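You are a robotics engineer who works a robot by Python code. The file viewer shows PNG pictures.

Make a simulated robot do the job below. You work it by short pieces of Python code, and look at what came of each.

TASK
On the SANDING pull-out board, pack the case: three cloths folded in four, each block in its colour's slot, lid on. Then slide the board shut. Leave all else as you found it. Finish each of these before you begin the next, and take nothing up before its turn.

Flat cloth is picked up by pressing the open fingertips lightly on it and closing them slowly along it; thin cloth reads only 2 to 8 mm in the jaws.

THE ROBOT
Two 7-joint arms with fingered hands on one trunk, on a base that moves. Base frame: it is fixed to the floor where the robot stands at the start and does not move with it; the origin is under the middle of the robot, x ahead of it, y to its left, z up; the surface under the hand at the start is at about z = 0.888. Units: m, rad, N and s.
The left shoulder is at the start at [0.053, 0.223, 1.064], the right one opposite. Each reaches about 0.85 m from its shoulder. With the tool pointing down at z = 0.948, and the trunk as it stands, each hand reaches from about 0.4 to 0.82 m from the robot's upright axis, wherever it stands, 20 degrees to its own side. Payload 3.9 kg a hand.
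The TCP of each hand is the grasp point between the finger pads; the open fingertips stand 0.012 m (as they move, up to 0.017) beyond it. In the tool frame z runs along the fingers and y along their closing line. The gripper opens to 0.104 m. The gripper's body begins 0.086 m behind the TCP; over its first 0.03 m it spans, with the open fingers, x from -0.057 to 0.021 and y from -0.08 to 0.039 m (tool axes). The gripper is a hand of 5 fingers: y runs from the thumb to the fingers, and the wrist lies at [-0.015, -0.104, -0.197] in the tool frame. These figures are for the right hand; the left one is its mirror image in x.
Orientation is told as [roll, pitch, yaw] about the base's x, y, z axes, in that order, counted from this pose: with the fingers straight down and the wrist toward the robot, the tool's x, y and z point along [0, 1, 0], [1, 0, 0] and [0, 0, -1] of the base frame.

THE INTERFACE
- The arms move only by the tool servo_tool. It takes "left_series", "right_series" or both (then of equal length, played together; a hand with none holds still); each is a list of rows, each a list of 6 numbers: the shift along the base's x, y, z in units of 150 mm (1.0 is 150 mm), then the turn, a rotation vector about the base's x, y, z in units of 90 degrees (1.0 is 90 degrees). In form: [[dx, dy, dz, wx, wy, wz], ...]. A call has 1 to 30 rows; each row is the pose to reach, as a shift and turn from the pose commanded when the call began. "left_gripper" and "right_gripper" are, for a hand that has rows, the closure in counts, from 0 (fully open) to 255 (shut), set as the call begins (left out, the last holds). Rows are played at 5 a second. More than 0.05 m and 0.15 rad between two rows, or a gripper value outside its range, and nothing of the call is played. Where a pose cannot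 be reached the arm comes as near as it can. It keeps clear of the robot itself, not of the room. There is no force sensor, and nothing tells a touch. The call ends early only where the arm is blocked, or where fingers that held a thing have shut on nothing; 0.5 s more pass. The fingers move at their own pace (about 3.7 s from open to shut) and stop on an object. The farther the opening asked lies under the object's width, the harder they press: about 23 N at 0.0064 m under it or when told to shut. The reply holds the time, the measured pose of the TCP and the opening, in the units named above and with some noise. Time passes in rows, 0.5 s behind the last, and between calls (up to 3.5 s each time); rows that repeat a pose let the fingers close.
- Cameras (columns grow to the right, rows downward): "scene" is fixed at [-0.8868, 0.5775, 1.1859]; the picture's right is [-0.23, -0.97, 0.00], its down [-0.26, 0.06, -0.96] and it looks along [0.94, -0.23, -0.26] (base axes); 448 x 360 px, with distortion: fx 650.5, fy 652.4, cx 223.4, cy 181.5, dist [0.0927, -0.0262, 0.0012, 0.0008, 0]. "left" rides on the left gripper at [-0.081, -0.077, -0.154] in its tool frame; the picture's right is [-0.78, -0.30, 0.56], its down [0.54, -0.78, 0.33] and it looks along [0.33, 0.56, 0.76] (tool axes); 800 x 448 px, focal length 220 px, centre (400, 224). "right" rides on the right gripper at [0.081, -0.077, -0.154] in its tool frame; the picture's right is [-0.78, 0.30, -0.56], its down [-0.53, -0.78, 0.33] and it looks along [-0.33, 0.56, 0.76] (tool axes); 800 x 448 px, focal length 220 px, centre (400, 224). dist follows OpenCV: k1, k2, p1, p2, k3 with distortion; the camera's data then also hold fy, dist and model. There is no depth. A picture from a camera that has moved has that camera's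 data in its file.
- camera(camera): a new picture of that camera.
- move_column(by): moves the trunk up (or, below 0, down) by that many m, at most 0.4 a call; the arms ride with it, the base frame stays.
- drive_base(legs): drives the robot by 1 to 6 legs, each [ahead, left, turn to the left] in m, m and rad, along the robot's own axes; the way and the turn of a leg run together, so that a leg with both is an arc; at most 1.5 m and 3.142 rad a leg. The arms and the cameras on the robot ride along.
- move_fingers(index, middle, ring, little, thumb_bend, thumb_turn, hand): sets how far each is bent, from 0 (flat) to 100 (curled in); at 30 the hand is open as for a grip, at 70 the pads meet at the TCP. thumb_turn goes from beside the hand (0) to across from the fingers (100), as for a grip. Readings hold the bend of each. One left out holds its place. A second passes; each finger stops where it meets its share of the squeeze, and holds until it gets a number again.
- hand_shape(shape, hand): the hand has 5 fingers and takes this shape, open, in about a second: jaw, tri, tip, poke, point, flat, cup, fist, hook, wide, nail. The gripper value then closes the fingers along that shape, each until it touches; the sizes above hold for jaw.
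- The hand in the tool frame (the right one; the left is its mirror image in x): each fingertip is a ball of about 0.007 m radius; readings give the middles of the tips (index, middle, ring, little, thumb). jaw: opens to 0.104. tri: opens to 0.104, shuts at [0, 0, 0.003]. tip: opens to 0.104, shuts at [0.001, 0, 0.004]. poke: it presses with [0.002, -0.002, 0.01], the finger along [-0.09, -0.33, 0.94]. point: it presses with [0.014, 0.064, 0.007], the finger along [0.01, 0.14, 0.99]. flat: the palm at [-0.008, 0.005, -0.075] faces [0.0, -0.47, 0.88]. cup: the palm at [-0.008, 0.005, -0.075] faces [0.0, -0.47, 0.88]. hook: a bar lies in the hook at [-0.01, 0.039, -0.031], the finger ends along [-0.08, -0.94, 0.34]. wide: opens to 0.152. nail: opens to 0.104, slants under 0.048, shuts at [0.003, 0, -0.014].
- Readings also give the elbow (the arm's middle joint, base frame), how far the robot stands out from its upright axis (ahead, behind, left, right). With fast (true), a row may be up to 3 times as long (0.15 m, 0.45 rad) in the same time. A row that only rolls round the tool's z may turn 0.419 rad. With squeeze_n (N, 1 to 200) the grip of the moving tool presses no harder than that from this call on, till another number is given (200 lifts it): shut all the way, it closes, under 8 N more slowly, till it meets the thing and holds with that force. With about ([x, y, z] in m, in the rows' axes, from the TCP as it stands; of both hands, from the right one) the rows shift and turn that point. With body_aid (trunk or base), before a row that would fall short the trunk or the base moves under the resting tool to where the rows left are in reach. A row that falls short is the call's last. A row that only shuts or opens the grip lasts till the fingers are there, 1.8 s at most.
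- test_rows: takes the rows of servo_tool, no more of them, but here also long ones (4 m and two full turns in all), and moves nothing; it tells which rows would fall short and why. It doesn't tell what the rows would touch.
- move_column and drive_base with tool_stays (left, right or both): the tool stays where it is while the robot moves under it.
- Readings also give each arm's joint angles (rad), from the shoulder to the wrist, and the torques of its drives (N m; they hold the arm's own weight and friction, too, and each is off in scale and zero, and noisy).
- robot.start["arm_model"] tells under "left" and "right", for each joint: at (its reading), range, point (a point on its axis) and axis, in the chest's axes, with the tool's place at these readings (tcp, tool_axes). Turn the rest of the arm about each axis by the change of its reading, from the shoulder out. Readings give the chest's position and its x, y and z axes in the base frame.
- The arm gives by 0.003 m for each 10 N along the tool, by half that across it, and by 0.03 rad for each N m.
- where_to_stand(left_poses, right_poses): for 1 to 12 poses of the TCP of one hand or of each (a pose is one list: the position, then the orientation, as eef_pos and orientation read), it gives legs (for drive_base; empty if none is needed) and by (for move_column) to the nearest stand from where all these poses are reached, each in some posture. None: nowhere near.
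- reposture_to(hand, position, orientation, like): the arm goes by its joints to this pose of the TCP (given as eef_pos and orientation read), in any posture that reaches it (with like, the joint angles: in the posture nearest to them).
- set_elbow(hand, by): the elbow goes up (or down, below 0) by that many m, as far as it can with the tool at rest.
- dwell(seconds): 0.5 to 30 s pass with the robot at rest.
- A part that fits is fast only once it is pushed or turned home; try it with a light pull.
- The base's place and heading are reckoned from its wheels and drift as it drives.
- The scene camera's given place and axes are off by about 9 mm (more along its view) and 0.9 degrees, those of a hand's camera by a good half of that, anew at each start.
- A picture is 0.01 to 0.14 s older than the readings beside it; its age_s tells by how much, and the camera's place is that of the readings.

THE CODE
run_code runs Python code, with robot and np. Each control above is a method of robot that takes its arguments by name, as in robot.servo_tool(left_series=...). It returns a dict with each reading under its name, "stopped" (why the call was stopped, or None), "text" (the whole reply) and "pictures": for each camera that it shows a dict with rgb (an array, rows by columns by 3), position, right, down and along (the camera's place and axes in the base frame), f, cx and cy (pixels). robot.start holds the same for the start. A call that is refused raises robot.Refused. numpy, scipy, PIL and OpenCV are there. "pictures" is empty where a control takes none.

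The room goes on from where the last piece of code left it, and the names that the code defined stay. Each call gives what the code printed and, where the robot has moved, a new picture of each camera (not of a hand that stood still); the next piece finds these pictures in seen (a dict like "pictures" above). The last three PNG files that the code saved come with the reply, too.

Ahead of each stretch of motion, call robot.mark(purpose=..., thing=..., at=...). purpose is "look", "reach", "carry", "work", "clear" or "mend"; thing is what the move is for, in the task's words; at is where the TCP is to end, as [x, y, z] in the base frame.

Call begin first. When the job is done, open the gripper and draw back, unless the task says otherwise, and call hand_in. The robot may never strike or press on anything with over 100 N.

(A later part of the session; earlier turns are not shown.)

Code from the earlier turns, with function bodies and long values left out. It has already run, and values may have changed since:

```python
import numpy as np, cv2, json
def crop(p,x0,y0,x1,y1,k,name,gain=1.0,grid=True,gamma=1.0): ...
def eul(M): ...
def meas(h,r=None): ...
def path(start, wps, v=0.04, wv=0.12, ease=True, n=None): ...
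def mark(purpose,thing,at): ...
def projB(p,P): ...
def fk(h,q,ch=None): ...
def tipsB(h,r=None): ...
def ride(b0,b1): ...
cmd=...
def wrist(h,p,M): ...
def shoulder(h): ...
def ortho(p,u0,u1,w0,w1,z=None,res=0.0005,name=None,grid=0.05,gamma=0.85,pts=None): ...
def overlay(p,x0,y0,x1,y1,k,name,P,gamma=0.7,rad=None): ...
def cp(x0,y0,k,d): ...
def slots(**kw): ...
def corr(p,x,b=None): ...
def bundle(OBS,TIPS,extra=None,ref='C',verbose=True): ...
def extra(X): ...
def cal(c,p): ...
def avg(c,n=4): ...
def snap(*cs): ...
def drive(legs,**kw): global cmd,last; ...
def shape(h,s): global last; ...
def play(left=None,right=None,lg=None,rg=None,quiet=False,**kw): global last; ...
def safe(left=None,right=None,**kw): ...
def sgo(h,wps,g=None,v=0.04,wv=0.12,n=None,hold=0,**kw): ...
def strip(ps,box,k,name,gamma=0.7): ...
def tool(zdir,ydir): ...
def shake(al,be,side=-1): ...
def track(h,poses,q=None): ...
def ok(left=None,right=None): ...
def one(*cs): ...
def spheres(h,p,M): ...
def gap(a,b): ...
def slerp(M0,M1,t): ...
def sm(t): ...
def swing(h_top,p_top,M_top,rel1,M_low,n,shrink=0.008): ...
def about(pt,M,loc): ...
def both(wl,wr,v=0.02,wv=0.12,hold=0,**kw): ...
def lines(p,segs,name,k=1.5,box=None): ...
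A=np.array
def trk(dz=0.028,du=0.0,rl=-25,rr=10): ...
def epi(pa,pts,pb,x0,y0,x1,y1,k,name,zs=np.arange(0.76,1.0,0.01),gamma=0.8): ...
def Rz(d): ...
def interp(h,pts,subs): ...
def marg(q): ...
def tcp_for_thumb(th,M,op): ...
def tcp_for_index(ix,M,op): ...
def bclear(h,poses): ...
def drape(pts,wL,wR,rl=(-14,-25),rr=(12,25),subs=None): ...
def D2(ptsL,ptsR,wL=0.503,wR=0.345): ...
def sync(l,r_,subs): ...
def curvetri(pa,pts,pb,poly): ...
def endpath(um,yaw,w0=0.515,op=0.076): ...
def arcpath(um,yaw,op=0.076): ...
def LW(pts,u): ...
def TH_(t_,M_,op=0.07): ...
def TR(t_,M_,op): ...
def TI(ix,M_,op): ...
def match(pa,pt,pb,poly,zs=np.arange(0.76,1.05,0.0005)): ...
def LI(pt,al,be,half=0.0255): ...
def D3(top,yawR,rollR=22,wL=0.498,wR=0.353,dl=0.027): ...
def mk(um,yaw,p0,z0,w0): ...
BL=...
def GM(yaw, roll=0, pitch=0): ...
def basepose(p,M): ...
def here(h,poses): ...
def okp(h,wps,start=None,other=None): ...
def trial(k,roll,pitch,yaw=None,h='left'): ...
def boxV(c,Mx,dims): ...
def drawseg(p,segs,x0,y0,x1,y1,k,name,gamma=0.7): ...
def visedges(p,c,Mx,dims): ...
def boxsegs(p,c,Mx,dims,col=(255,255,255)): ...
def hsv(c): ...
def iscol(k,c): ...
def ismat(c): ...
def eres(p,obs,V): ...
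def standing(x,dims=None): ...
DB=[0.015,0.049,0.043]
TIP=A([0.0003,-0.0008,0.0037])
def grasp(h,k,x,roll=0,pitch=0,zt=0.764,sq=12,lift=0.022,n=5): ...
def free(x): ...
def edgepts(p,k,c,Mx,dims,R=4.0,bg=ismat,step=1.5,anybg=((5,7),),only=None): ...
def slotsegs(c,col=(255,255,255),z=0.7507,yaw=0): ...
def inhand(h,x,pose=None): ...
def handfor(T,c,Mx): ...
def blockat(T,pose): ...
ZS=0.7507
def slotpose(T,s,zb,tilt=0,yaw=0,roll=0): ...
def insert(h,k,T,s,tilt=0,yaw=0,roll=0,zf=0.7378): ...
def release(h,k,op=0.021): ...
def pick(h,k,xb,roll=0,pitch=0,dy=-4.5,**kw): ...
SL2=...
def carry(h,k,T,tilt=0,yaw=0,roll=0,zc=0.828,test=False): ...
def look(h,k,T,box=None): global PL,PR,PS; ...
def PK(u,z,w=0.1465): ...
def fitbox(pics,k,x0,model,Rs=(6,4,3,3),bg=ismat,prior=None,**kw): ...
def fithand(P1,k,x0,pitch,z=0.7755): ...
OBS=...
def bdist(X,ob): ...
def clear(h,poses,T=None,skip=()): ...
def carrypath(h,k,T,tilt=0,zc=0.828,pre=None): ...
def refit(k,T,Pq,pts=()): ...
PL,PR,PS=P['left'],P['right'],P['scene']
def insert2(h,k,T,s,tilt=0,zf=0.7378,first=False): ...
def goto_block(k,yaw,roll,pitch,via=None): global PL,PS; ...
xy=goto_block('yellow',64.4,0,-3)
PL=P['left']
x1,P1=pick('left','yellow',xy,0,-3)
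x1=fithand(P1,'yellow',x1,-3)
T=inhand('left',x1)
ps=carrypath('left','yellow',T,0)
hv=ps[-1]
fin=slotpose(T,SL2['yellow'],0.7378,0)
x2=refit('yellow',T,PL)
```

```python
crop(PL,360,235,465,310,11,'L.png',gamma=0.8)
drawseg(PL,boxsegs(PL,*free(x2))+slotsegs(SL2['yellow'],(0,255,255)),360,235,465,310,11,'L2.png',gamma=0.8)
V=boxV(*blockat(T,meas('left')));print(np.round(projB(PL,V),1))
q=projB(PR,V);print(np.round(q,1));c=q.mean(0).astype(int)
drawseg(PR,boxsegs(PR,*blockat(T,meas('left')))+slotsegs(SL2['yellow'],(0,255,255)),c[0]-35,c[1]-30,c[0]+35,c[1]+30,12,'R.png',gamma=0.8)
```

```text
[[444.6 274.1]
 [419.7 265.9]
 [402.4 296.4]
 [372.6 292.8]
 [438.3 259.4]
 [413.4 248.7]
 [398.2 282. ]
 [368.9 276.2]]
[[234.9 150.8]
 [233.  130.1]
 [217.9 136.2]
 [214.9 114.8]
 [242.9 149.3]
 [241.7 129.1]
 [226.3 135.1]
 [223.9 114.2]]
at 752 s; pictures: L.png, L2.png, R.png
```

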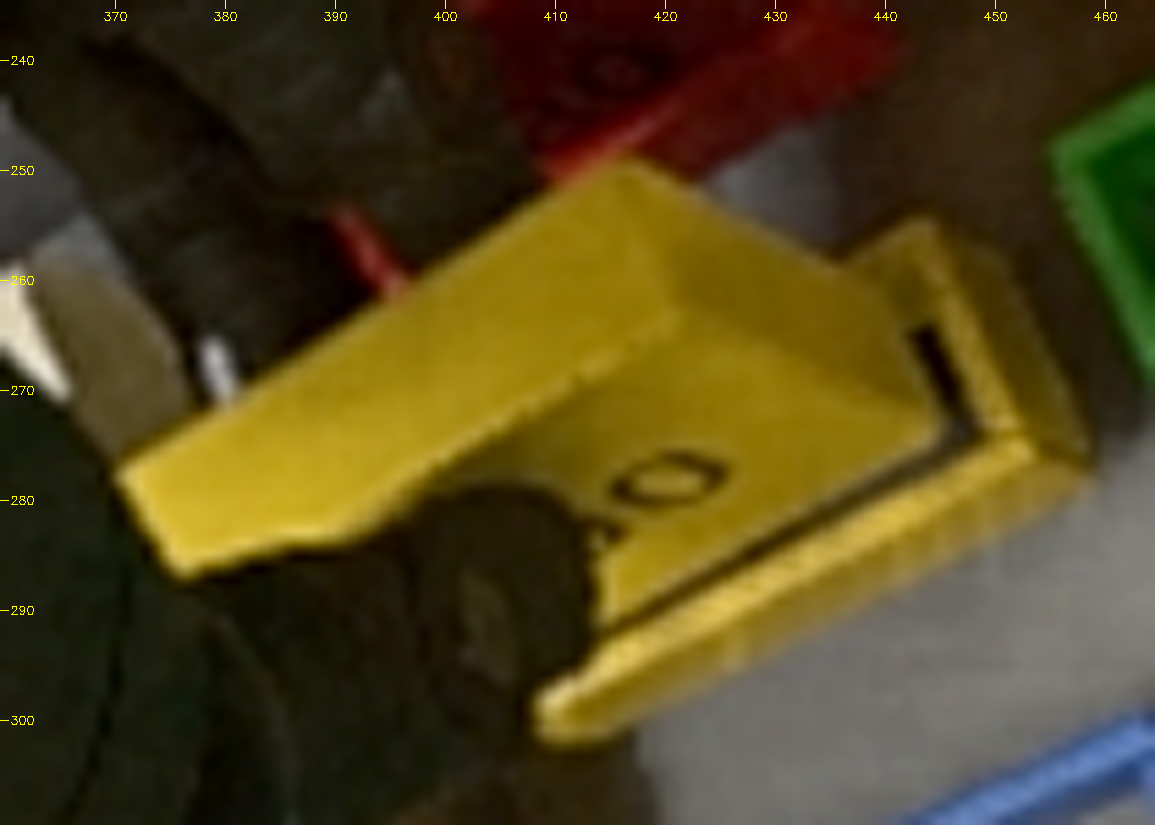

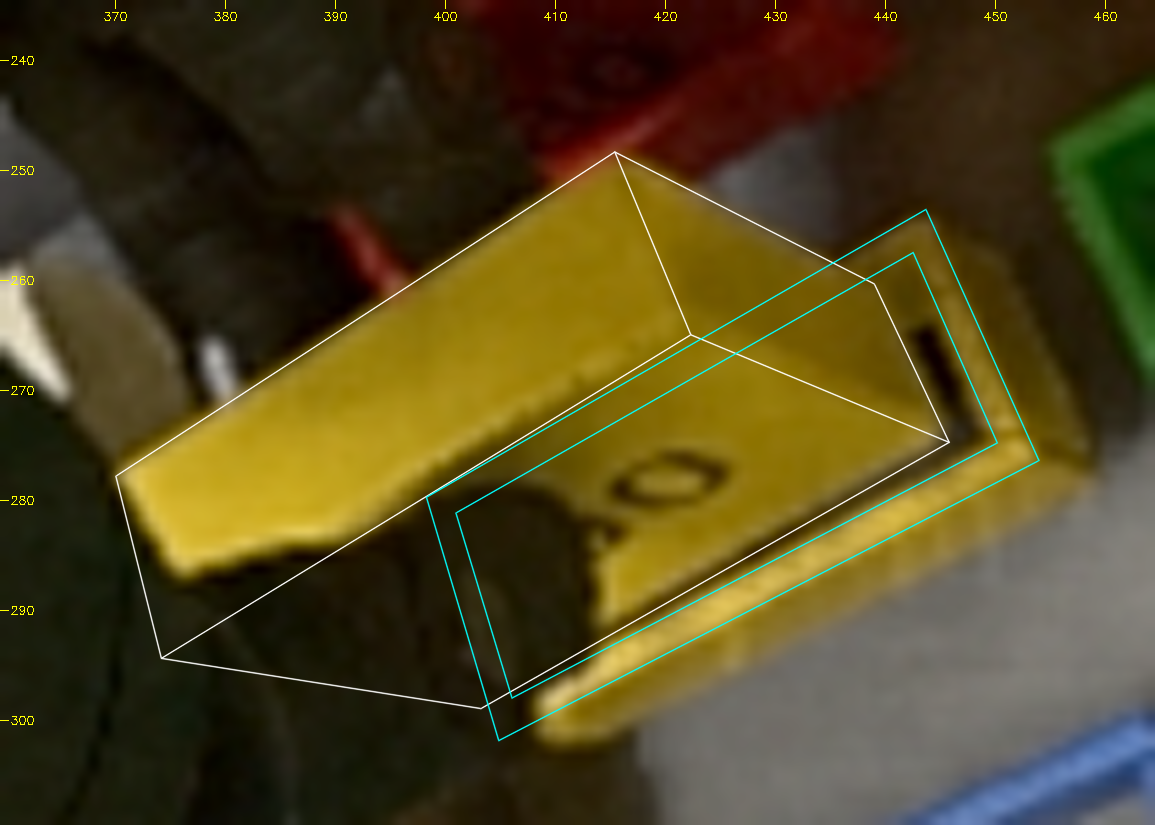

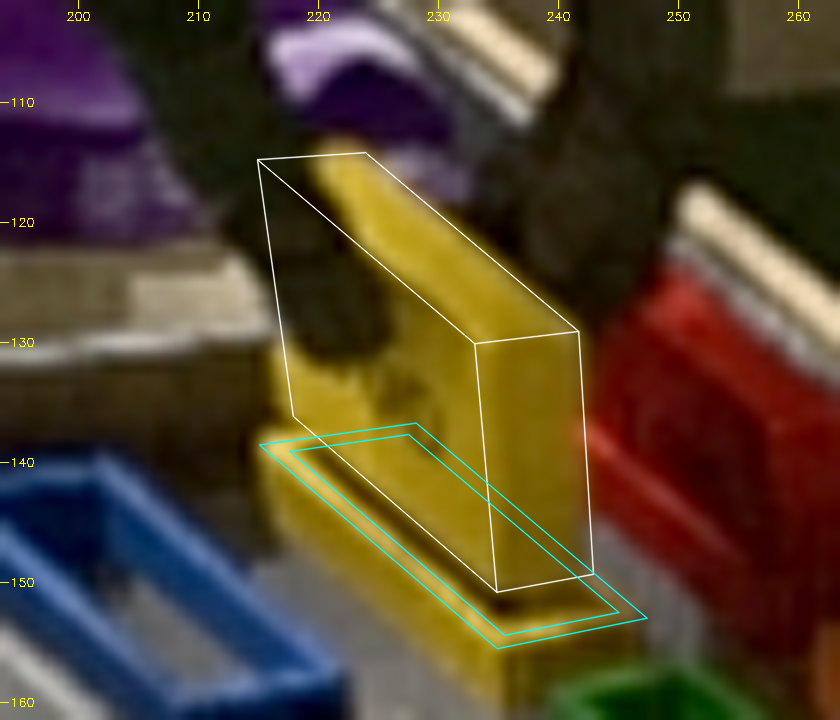

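```python
x2=refit('yellow',T,PL,pts=[(0,(445.3,274.0)),(5,(415.5,248.4)),(7,(370.0,277.7))])
T=inhand('left',x2)
err=meas('left')[0]-cmd['left'][0];err[2]=0;err*=0.7
p,M=slotpose(T,SL2['yellow'],ZS+0.002,0);p=p-err
print(p,eul(M))
mark('carry','yellow block',p)
r=safe(left=interp('left',[(p,M)],[2]))
look('left','yellow',T)
x2=refit('yellow',T,PL)
q=projB(PR,boxV(*blockat(T,meas('left'))));c=q.mean(0).astype(int)
drawseg(PR,boxsegs(PR,*blockat(T,meas('left')))+slotsegs(SL2['yellow'],(0,255,255)),c[0]-35,c[1]-30,c[0]+35,c[1]+30,12,'R.png',gamma=0.8)
```

```text
[ 0.2025  0.2687  0.7786  0.343   0.0606 -0.1433] [ 0.2015  0.2679  0.7784  2.6379 -0.2329  2.3917] 45 0.22 [((0, 2), 0), ((4, 5), 13), ((5, 7), 32)]
[0.2045 0.2681 0.7893] [-0.2365  0.0529 -1.4216]
t 753.0 stopped: None
  left [0.2037 0.2683 0.7887] [-0.3  0.1 -1.5] open 0.0076 err [-0.8  0.3 -0.6] elbow [-0.135  0.46   1.078] 
     q [1.784, 0.346, -1.988, 1.098, 1.265, -0.798, 0.979] tq [29.56, -0.28, 7.71, -2.46, -0.35, 0.37, -0.02]
[ 0.2028  0.2678  0.7736 -0.0485  0.0629 -0.068 ] [ 0.2029  0.2678  0.7736  0.2598  0.2742 -0.3074] 45 0.11 [((0, 2), 0), ((4, 5), 13), ((5, 7), 32)]
at 753 s; pictures: scene, left, L.png, S.png, R.png
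```

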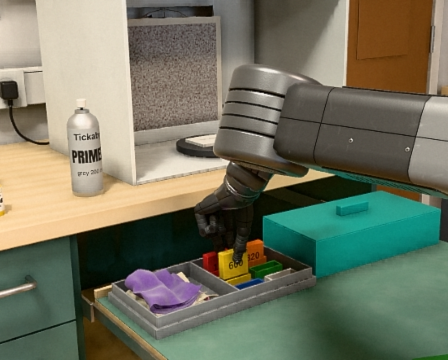

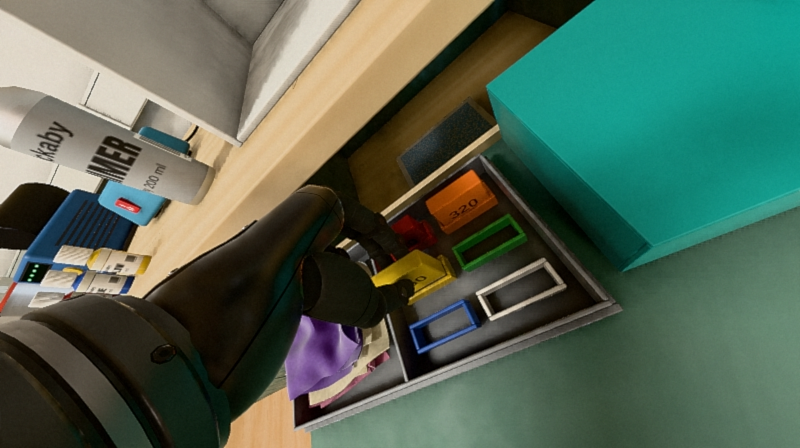

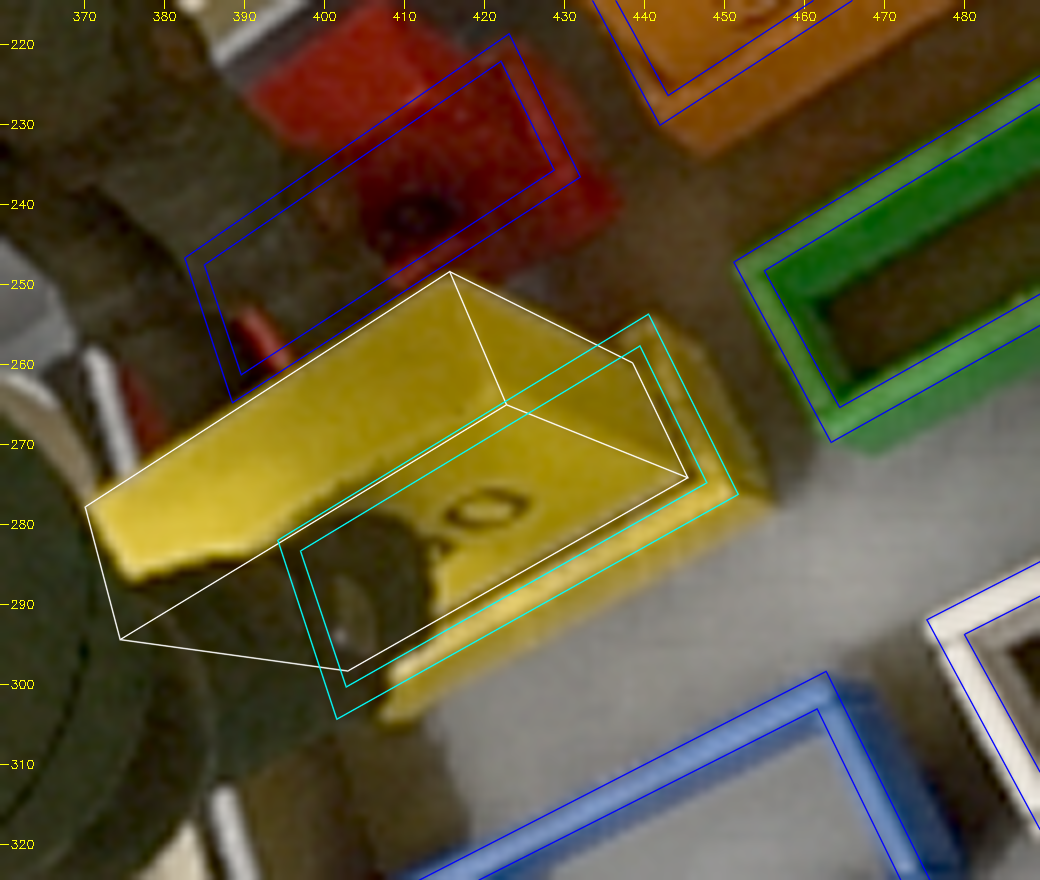

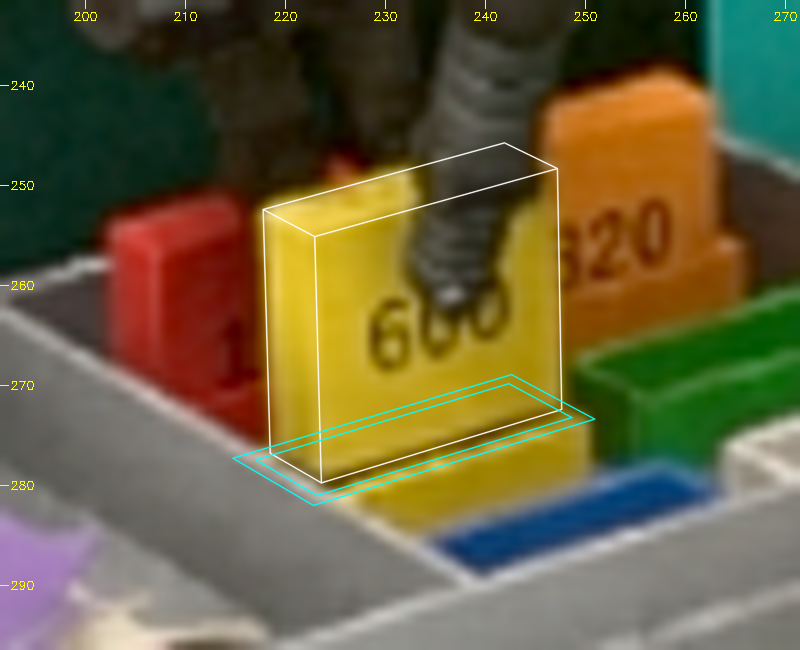

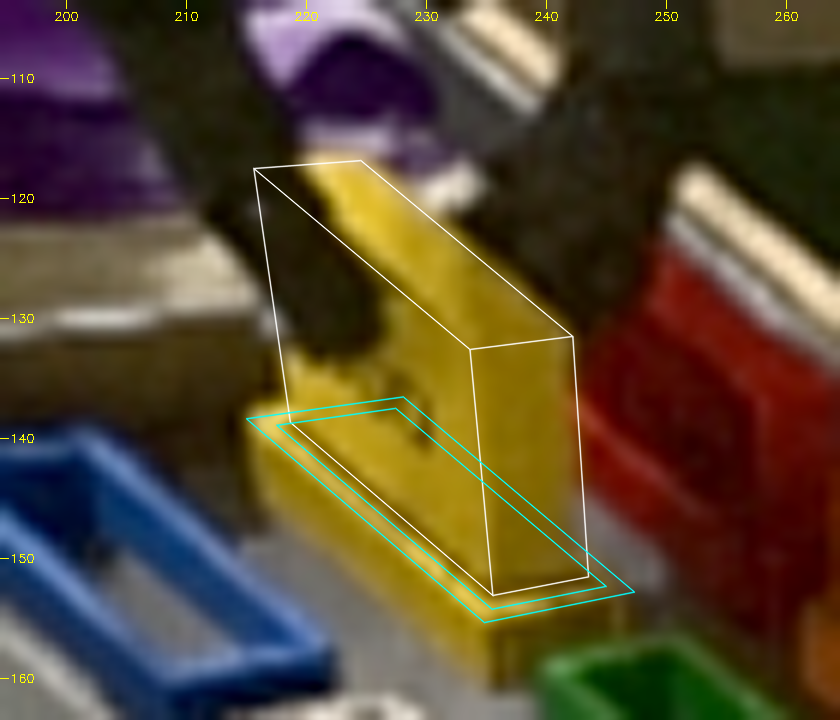

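```python
r=insert2('left','yellow',T,SL2['yellow'],0,first=False)
look('left','yellow',T)
q=projB(PR,boxV(*blockat(T,meas('left'))));c=q.mean(0).astype(int)
drawseg(PR,boxsegs(PR,*blockat(T,meas('left')))+slotsegs(SL2['yellow'],(0,255,255)),c[0]-35,c[1]-30,c[0]+35,c[1]+30,12,'R.png',gamma=0.8)
```

```text
t 754.5 stopped: None
  left [0.2037 0.2686 0.7741] [-0.3  0.1 -1.4] open 0.0076 err [-0.9  0.3 -0.3] elbow [-0.135  0.459  1.069] 
     q [1.756, 0.34, -1.99, 1.082, 1.243, -0.778, 0.99] tq [30.58, -0.09, 7.23, -2.0, -0.35, 0.3, 0.0]
at 754 s; pictures: scene, left, L.png, S.png, R.png
```

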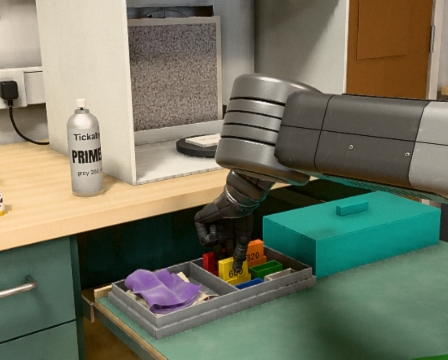

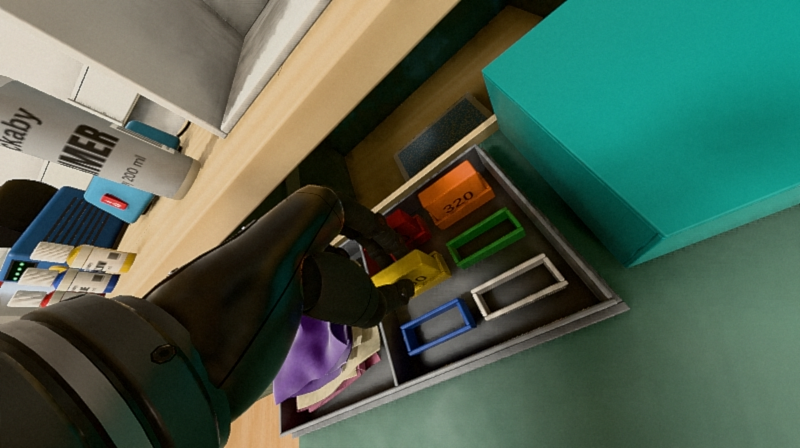

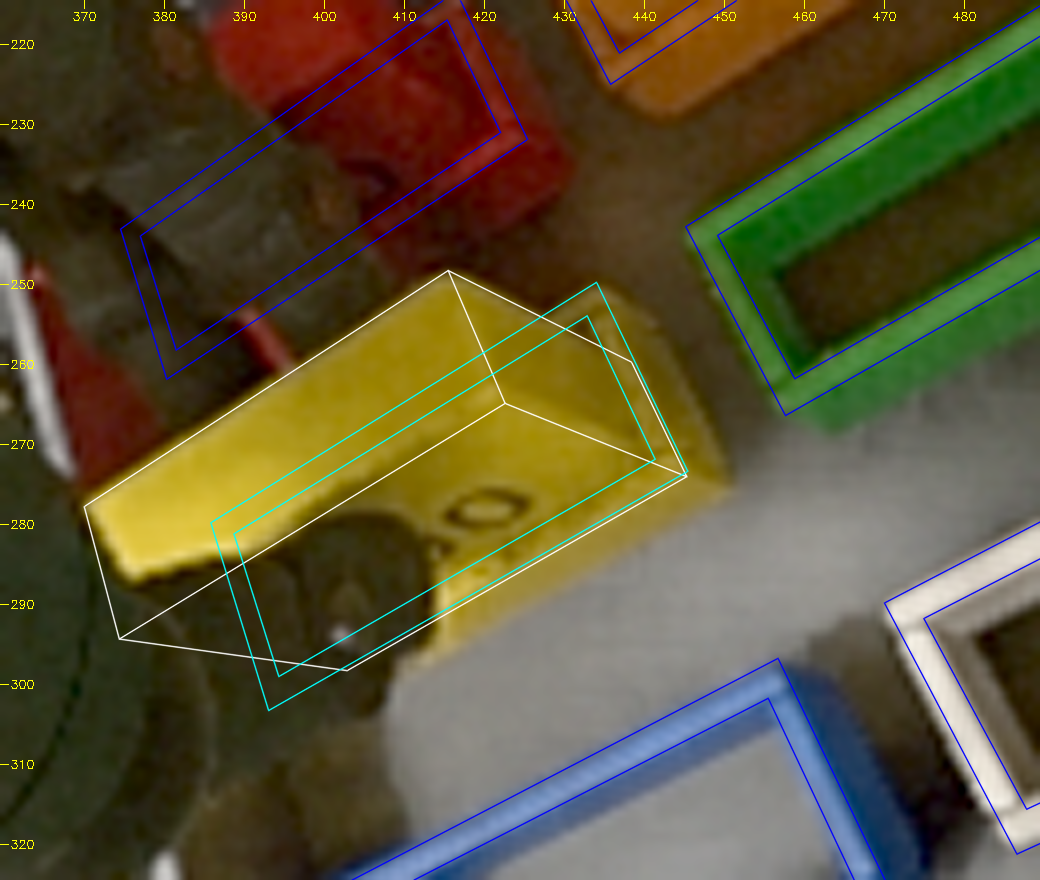

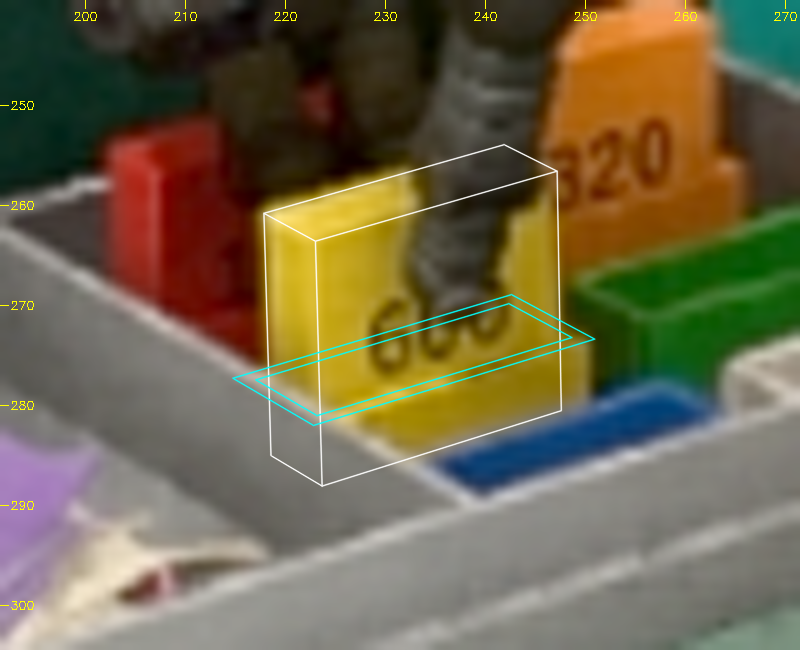

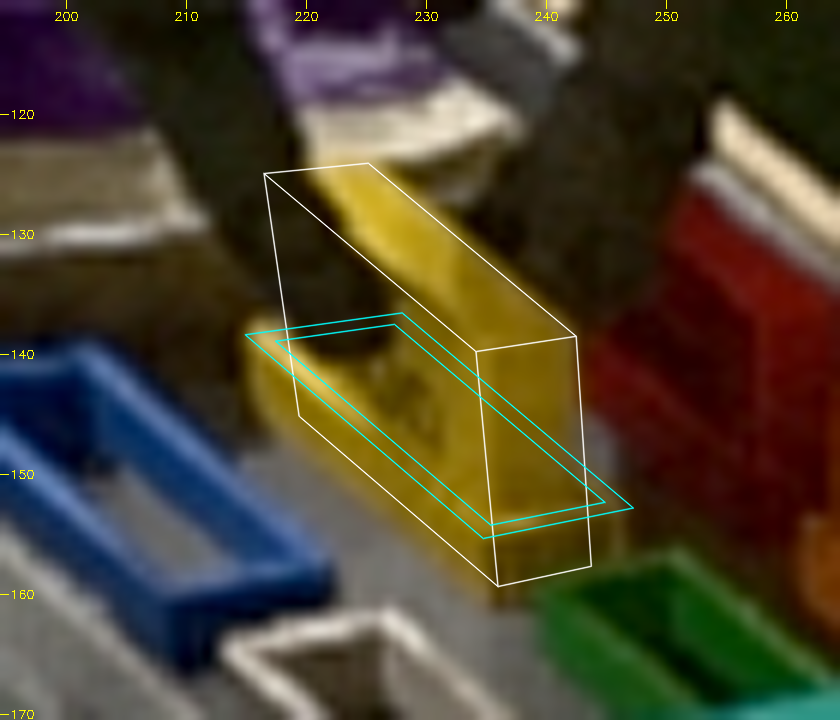

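```python
r=release('left','yellow')
OBS['yellow']=(A([*SL2['yellow'],0.7585]),np.eye(3),A(DB))
def trial(k,yaw,roll,pitch,via=None):
    M=GM(yaw-4.5,roll,pitch);c=BL[k][0];p0,M0=cmd['left']
    wps=list(via) if via else [(A([p0[0]-0.04,p0[1]+0.01,0.828]),slerp(M0,M,0.08))]
    d=A([*c,0])-wps[-1][0]*[1,1,0];d/=np.linalg.norm(d)
    wps+=[(A([*c,0.828])-0.035*d,M),(A([*c,0.802]),M)]
    ps=path(cmd['left'],wps,0.04,0.14)
    p=A([*c,0.764])-M@TIP
    return ok(left=ps+[(p,M),(p+A([0,0,0.022]),M),(p+A([0.012,0,0.054]),M)])
print(BL)
for ro,pi in [(0,8),(0,11),(0,14),(-10,8),(-10,11),(-15,8),(-22,4),(-22,8),(10,8),(10,11)]:
    print(ro,pi,trial('green',-21.4,ro,pi)[:150])
crop(one('scene')['scene'],185,225,325,300,7,'S.png',gamma=0.7)
```

```text
{'yellow': ((-0.172, 0.3214), 64.4), 'green': ((-0.1827, 0.2509), -21.4), 'red': ((-0.1679, 0.1753), 16.7), 'blue': ((-0.142, 0.111), 9.6), 'orange': ((-0.1557, -0.031), 81.5), 'white': ((-0.19, -0.108), -14.6)}
0 8 left hand would fall short: row 12, 14, 15 (row 12: joint 4 at its end (1 is at the shoulder); short by 0.018 m and 0.0 rad; the last pose is in reach
0 11 OK
0 14 OK
-10 8 left hand would fall short: row 12 (row 12: joint 4 at its end (1 is at the shoulder); short by 0.006 m and 0.0 rad; another posture of the arm reache
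-10 11 OK
-15 8 OK
-22 4 OK
-22 8 OK
10 8 left hand would fall short: row 11, 12, 14, 15 (row 11: joint 4 at its end (1 is at the shoulder); short by 0.008 m and 0.0 rad; the last pose is in r
10 11 left hand would fall short: row 12 (row 12: joint 4 at its end (1 is at the shoulder); short by 0.006 m and 0.0 rad; another posture of the arm reache
at 756 s; pictures: scene, left, S.png
```

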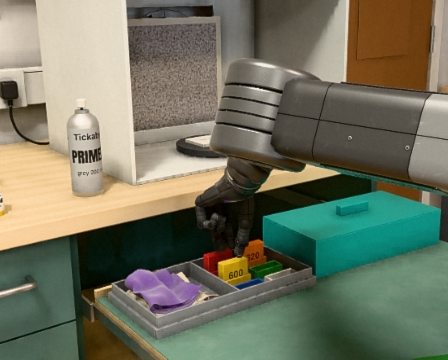

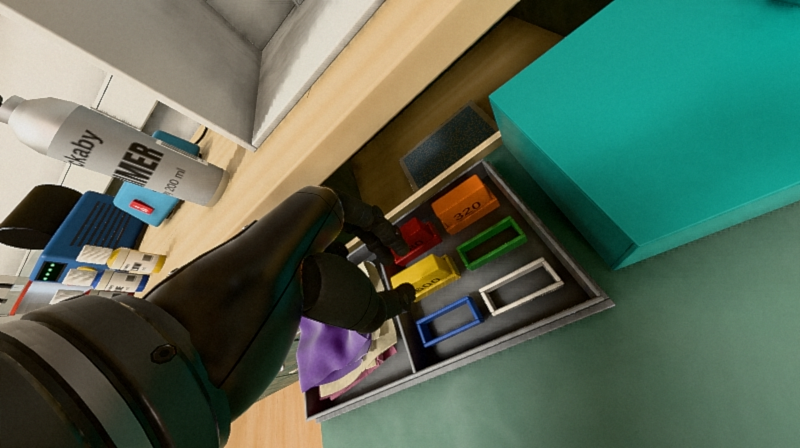

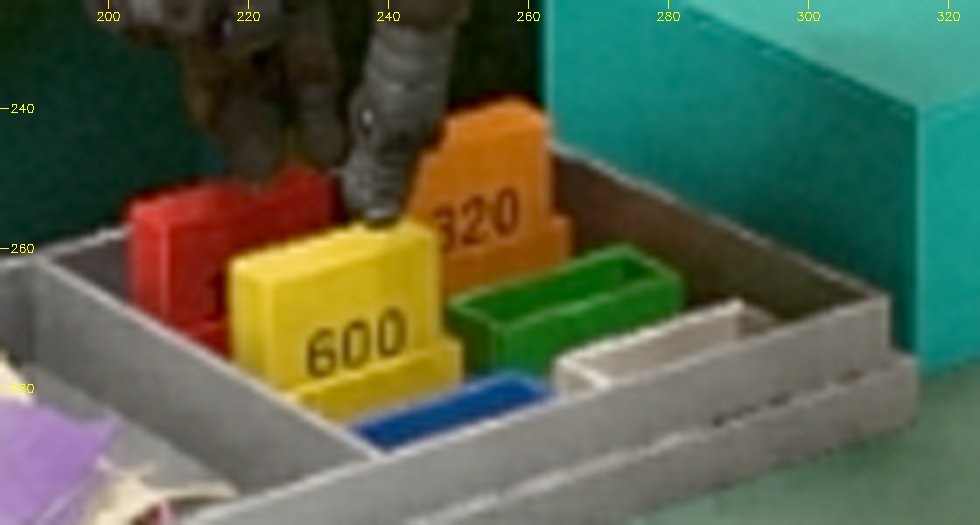

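```python
xg=goto_block('green',-21.4,-15,8)
```

```text
13 {}
t 759.3 stopped: None
  left [-0.1832  0.2518  0.8023] [-15.2   7.8 -27.8] open 0.0381 err [-0.5  0.9  0.3] elbow [-0.262  0.636  1.086] 
     q [1.869, 1.016, -2.042, 2.503, 0.923, -0.871, 1.323] tq [15.6, -0.86, 6.52, 2.07, -0.24, 0.27, -0.09]
[ -0.1821   0.2504 -22.4289] 70 0.36 [(0, 2), (0, 4), (2, 3), (3, 7), (4, 5), (5, 7)]
at 759 s; pictures: scene, left, L.png, S.png
```

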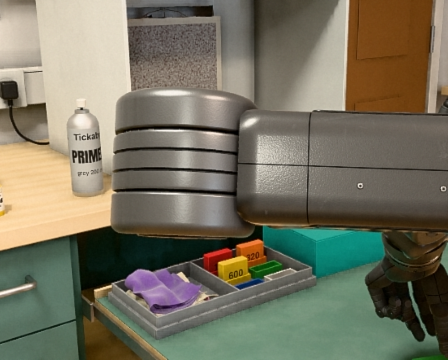

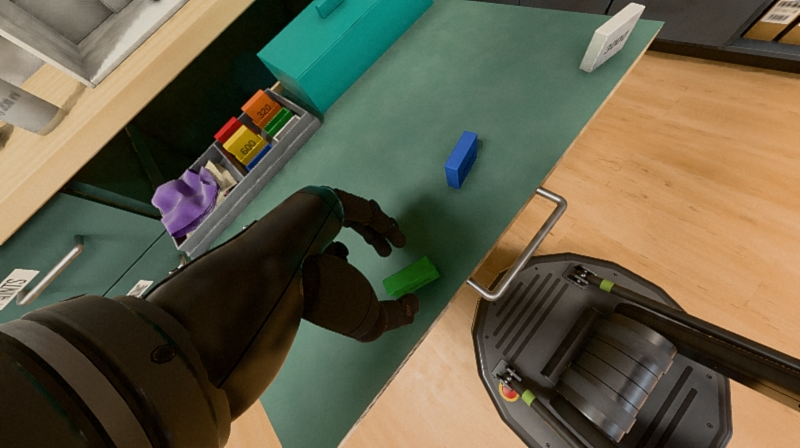

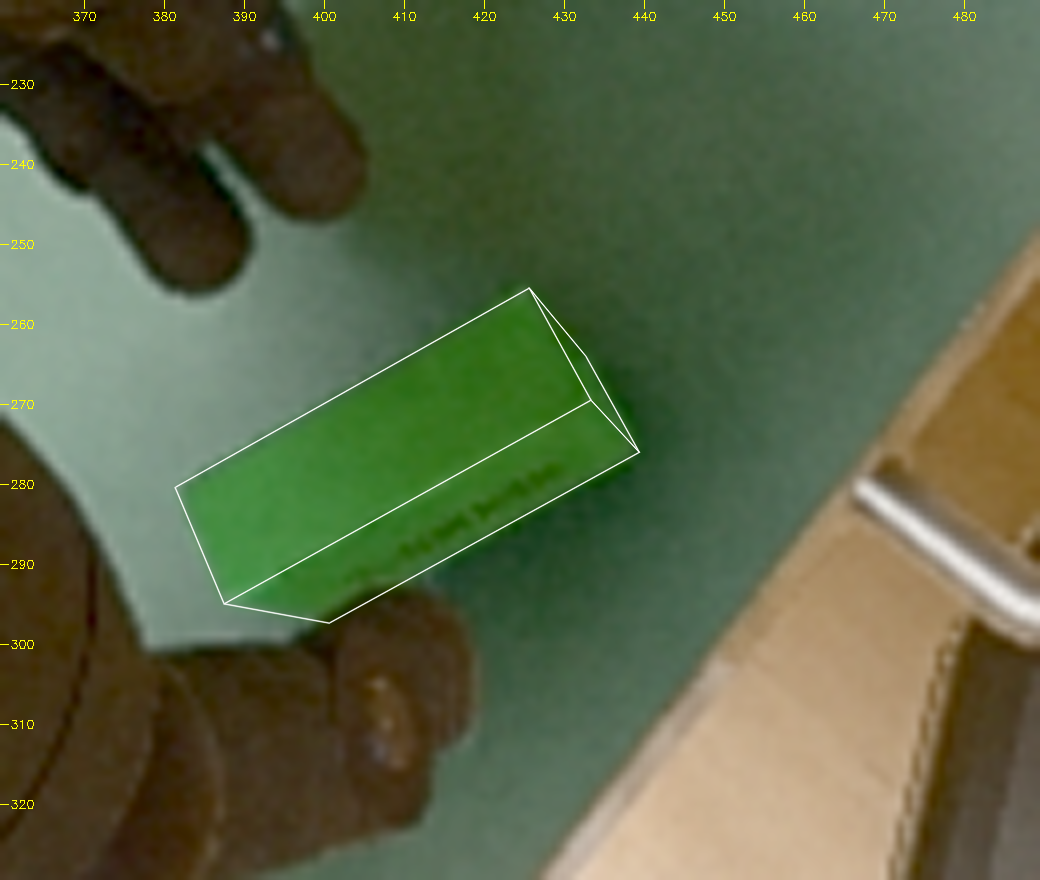

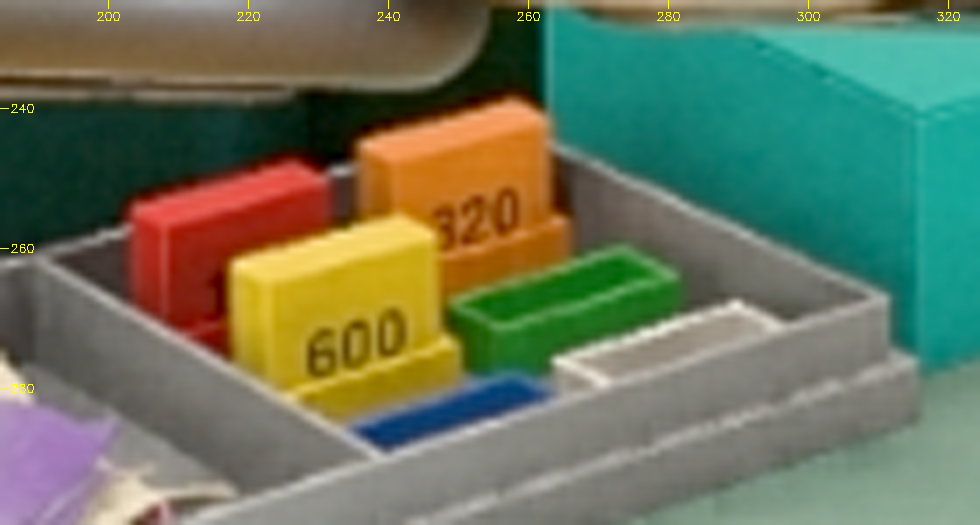

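```python
x1,P1=pick('left','green',xg,-15,8,dy=-2.5)
x1=fithand(P1,'green',x1,8)
T=inhand('left',x1);print(T[0])
OBS.pop('green')
ps=carrypath('left','green',T,0)
print(len(ps),clear('left',ps,T),ok(left=ps))
hv=ps[-1];print(hv[0],eul(hv[1]))
fin=slotpose(T,SL2['green'],0.7378,0);print(fin[0],clear('left',[hv,fin],T))
```

```text
t 763.5 stopped: None
  left [-0.1817  0.252   0.7896] [-15.2   7.8 -27. ] open 0.0122 err [-1.   1.6  0.1] elbow [-0.259  0.634  1.079] 
     q [1.834, 1.007, -2.058, 2.489, 0.864, -0.866, 1.356] tq [15.6, -1.6, 6.89, 1.99, -0.24, 0.27, -0.1]
[[-0.0095, 0.012, 0.0038], [0.0088, 0.0114, 0.0037], [0.0244, -0.0051, -0.0646], [0.0365, -0.005, -0.0705], [0.0004, -0.0136, 0.0021]]
lifted [ -0.1821   0.2515   0.7755   0.1158   3.1074 -21.8573] 62 0.16 [(0, 2), (0, 4), (4, 5), (5, 7)]
lifted [ -0.1821   0.2515   0.7755   0.1159   3.1074 -21.8573] 62 0.16 [(0, 2), (0, 4), (4, 5), (5, 7)]
[0.003  0.0018 0.0137]
14 {'case': -0.006, 'top': 0.027, 'orange': 0.026, 'yellow': 0.02} OK
[0.2026 0.1995 0.7923] [-15.0206   4.6869  -5.1082]
[0.2026 0.1995 0.7734] {'case': -0.015, 'top': 0.027, 'red': 0.023, 'orange': 0.011, 'yellow': 0.02}
at 763 s; pictures: scene, left, L.png
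```

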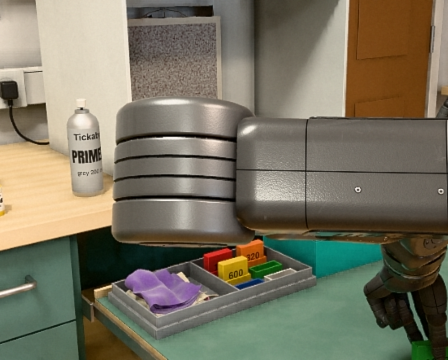

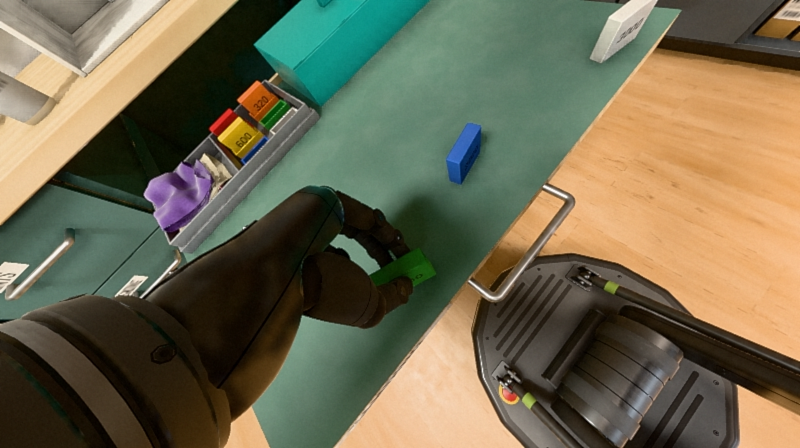

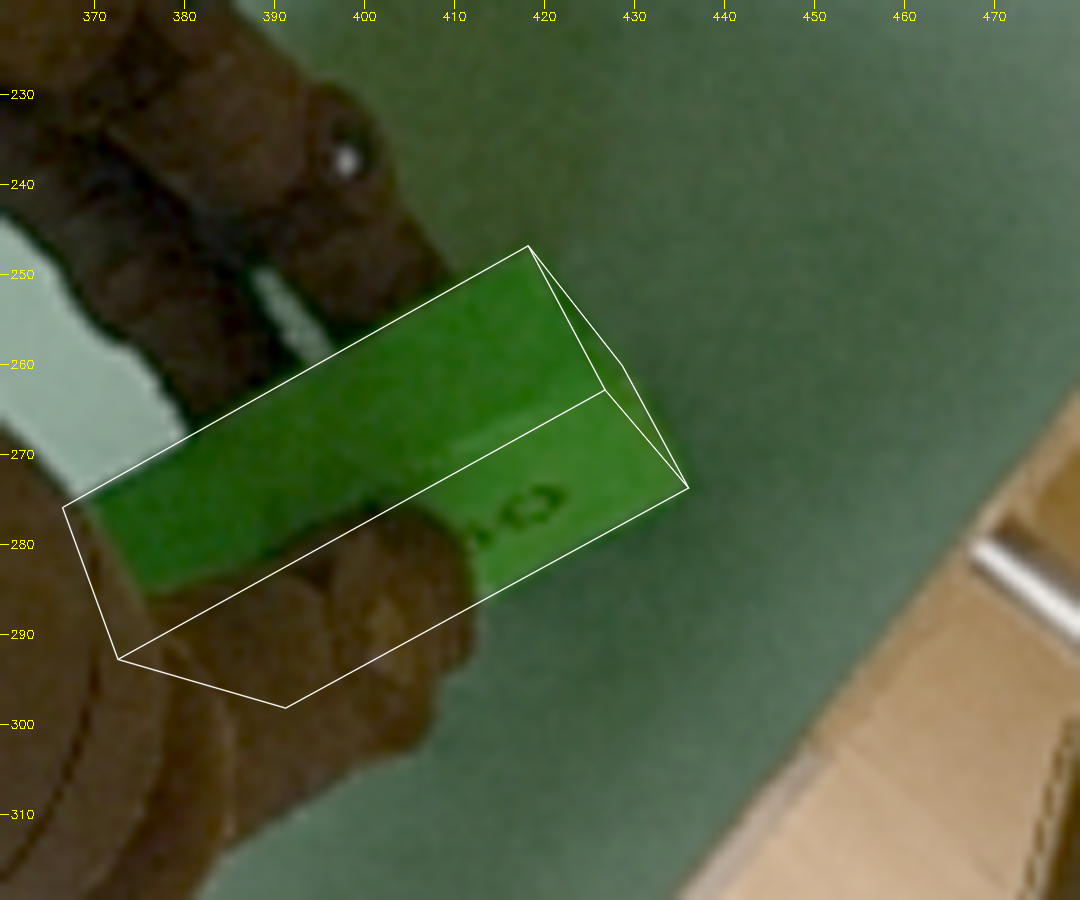

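```python
def lookR(k,T):
    q=projB(PR,boxV(*blockat(T,meas('left'))));c=q.mean(0).astype(int)
    drawseg(PR,boxsegs(PR,*blockat(T,meas('left')))+slotsegs(SL2[k],(0,255,255)),c[0]-35,c[1]-30,c[0]+35,c[1]+30,12,'R.png',gamma=0.8)
mark('carry','green block',hv[0])
r=safe(left=ps)
look('left','green',T);lookR('green',T)
x2=refit('green',T,PL)
```

```text
t 766.6 stopped: None
  left [0.2022 0.1998 0.7919] [-14.9   4.9  -5.3] open 0.0124 err [-0.4  0.3 -0.4] elbow [-0.129  0.436  1.055] 
     q [1.698, 0.274, -1.84, 0.93, 1.564, -0.744, 0.735] tq [30.42, -0.54, 6.9, -1.05, -0.17, 0.55, 0.04]
[ 0.2027  0.1991  0.7778  0.1441  0.2286 -0.1731] [ 0.2031  0.1997  0.7778  2.0877 -0.4232 -0.1501] 57 0.29 [((0, 2), 15), ((4, 5), 6), ((5, 7), 36)]
at 767 s; pictures: scene, left, L.png, S.png, R.png
```

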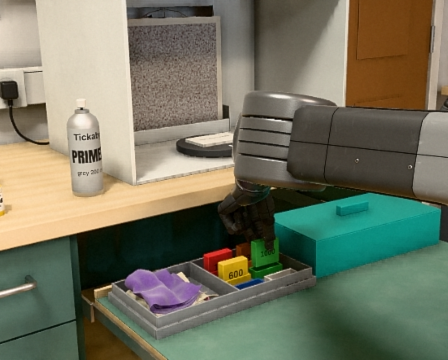

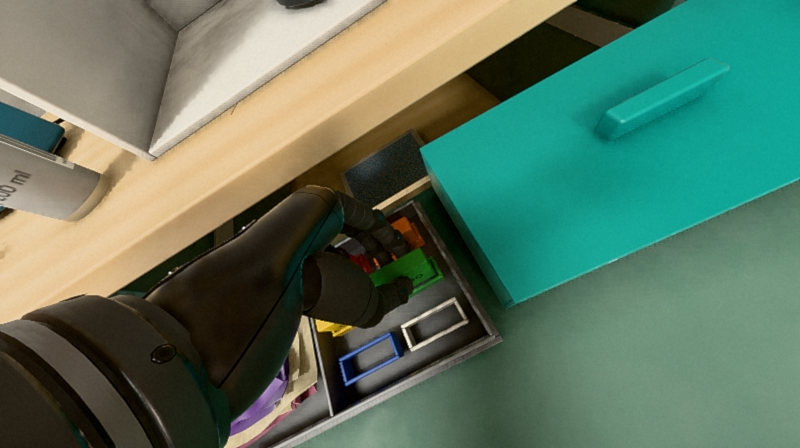

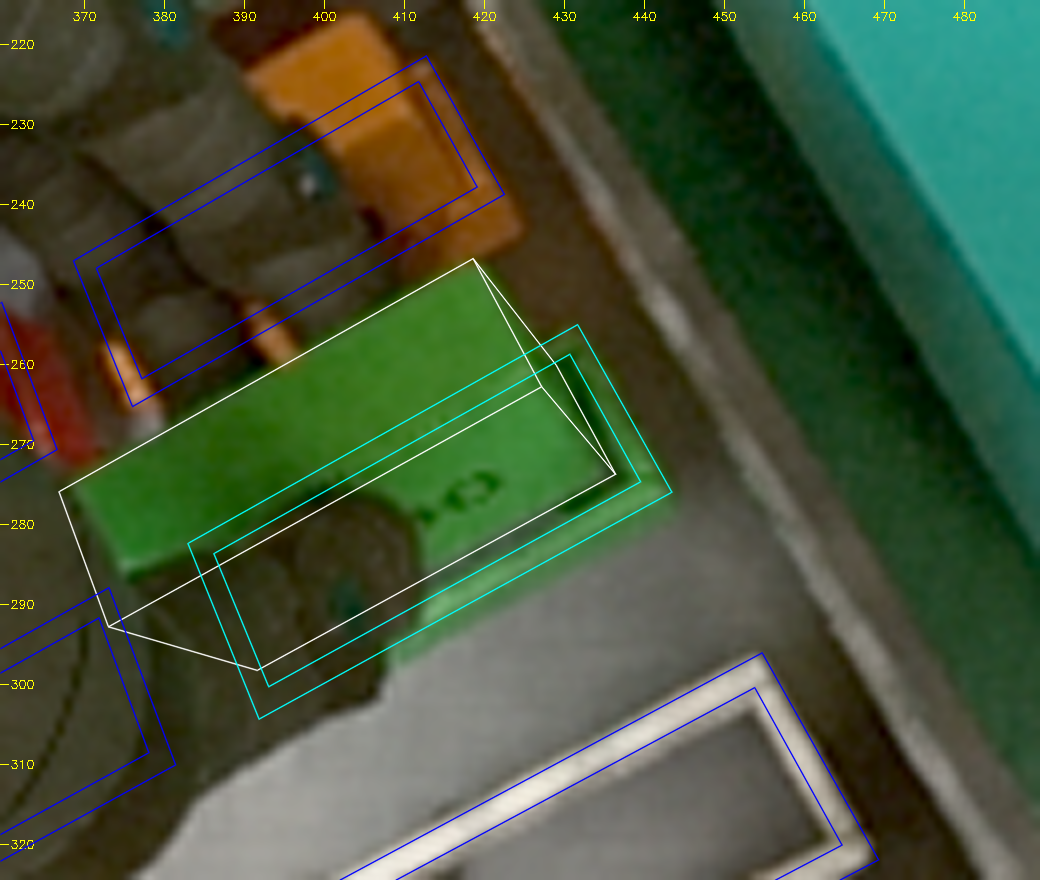

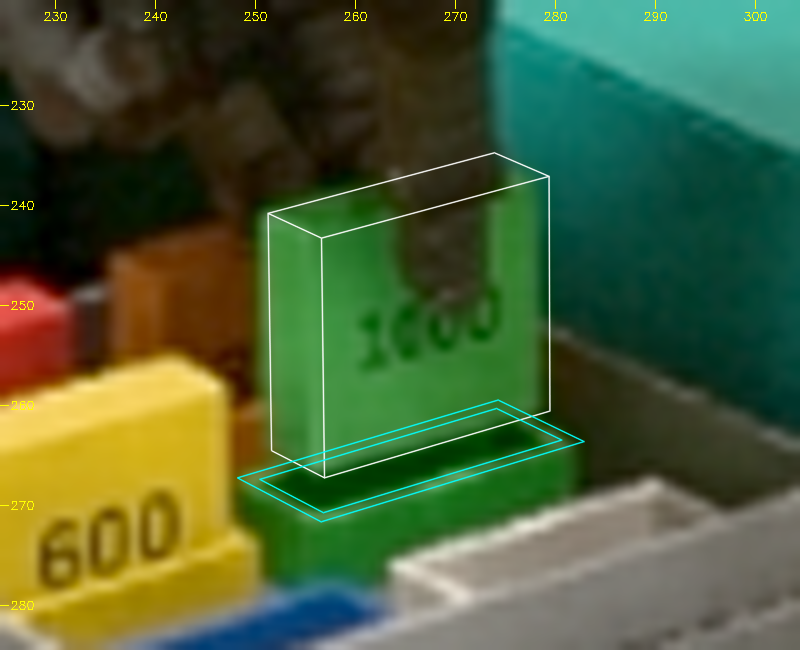

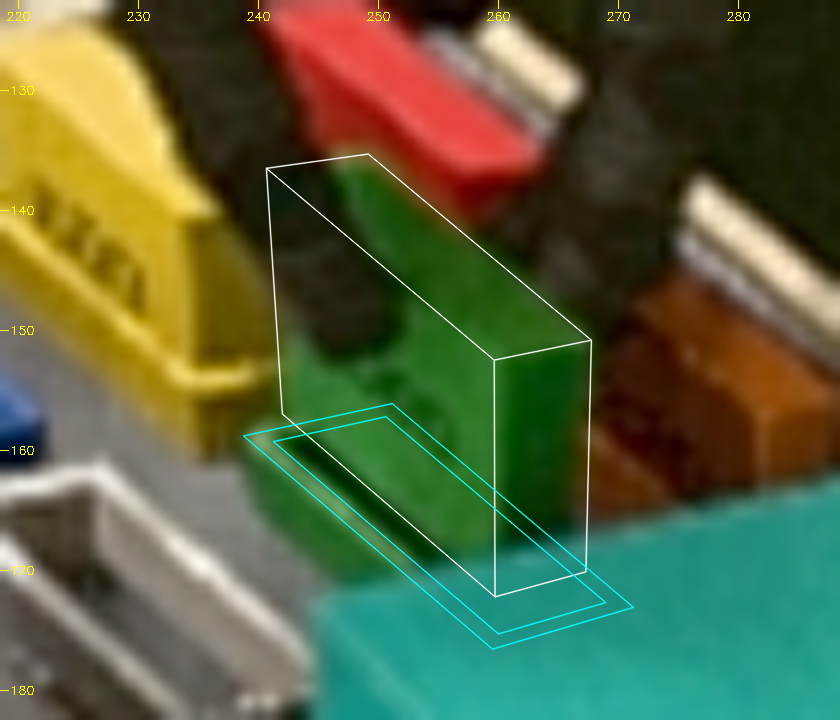

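```python
def near(k,x2):
    global T
    T=inhand('left',x2)
    err=meas('left')[0]-cmd['left'][0];err[2]=0;err*=0.7
    p,M=slotpose(T,SL2[k],ZS+0.002,0);p=p-err
    mark('carry',k+' block',p)
    r=safe(left=interp('left',[(p,M)],[2]))
    look('left',k,T);lookR(k,T)
    return refit(k,T,PL)
x2[3]=1.5;x2[1]=0.1995
x2=near('green',x2)
```

```text
t 767.8 stopped: None
  left [0.2022 0.1998 0.7884] [-16.3   4.9  -5.4] open 0.0122 err [-0.4  0.6  0.1] elbow [-0.13   0.439  1.05 ] 
     q [1.682, 0.283, -1.824, 0.929, 1.576, -0.73, 0.719] tq [30.8, -0.94, 7.25, -1.26, -0.06, 0.49, -0.03]
[ 0.2031  0.1992  0.7743  0.0787 -0.2941 -0.1327] [ 0.203   0.2     0.7743  0.929  -1.512   0.6457] 56 0.18 [((0, 2), 14), ((4, 5), 6), ((5, 7), 36)]
at 768 s; pictures: scene, left, L.png, S.png, R.png
```

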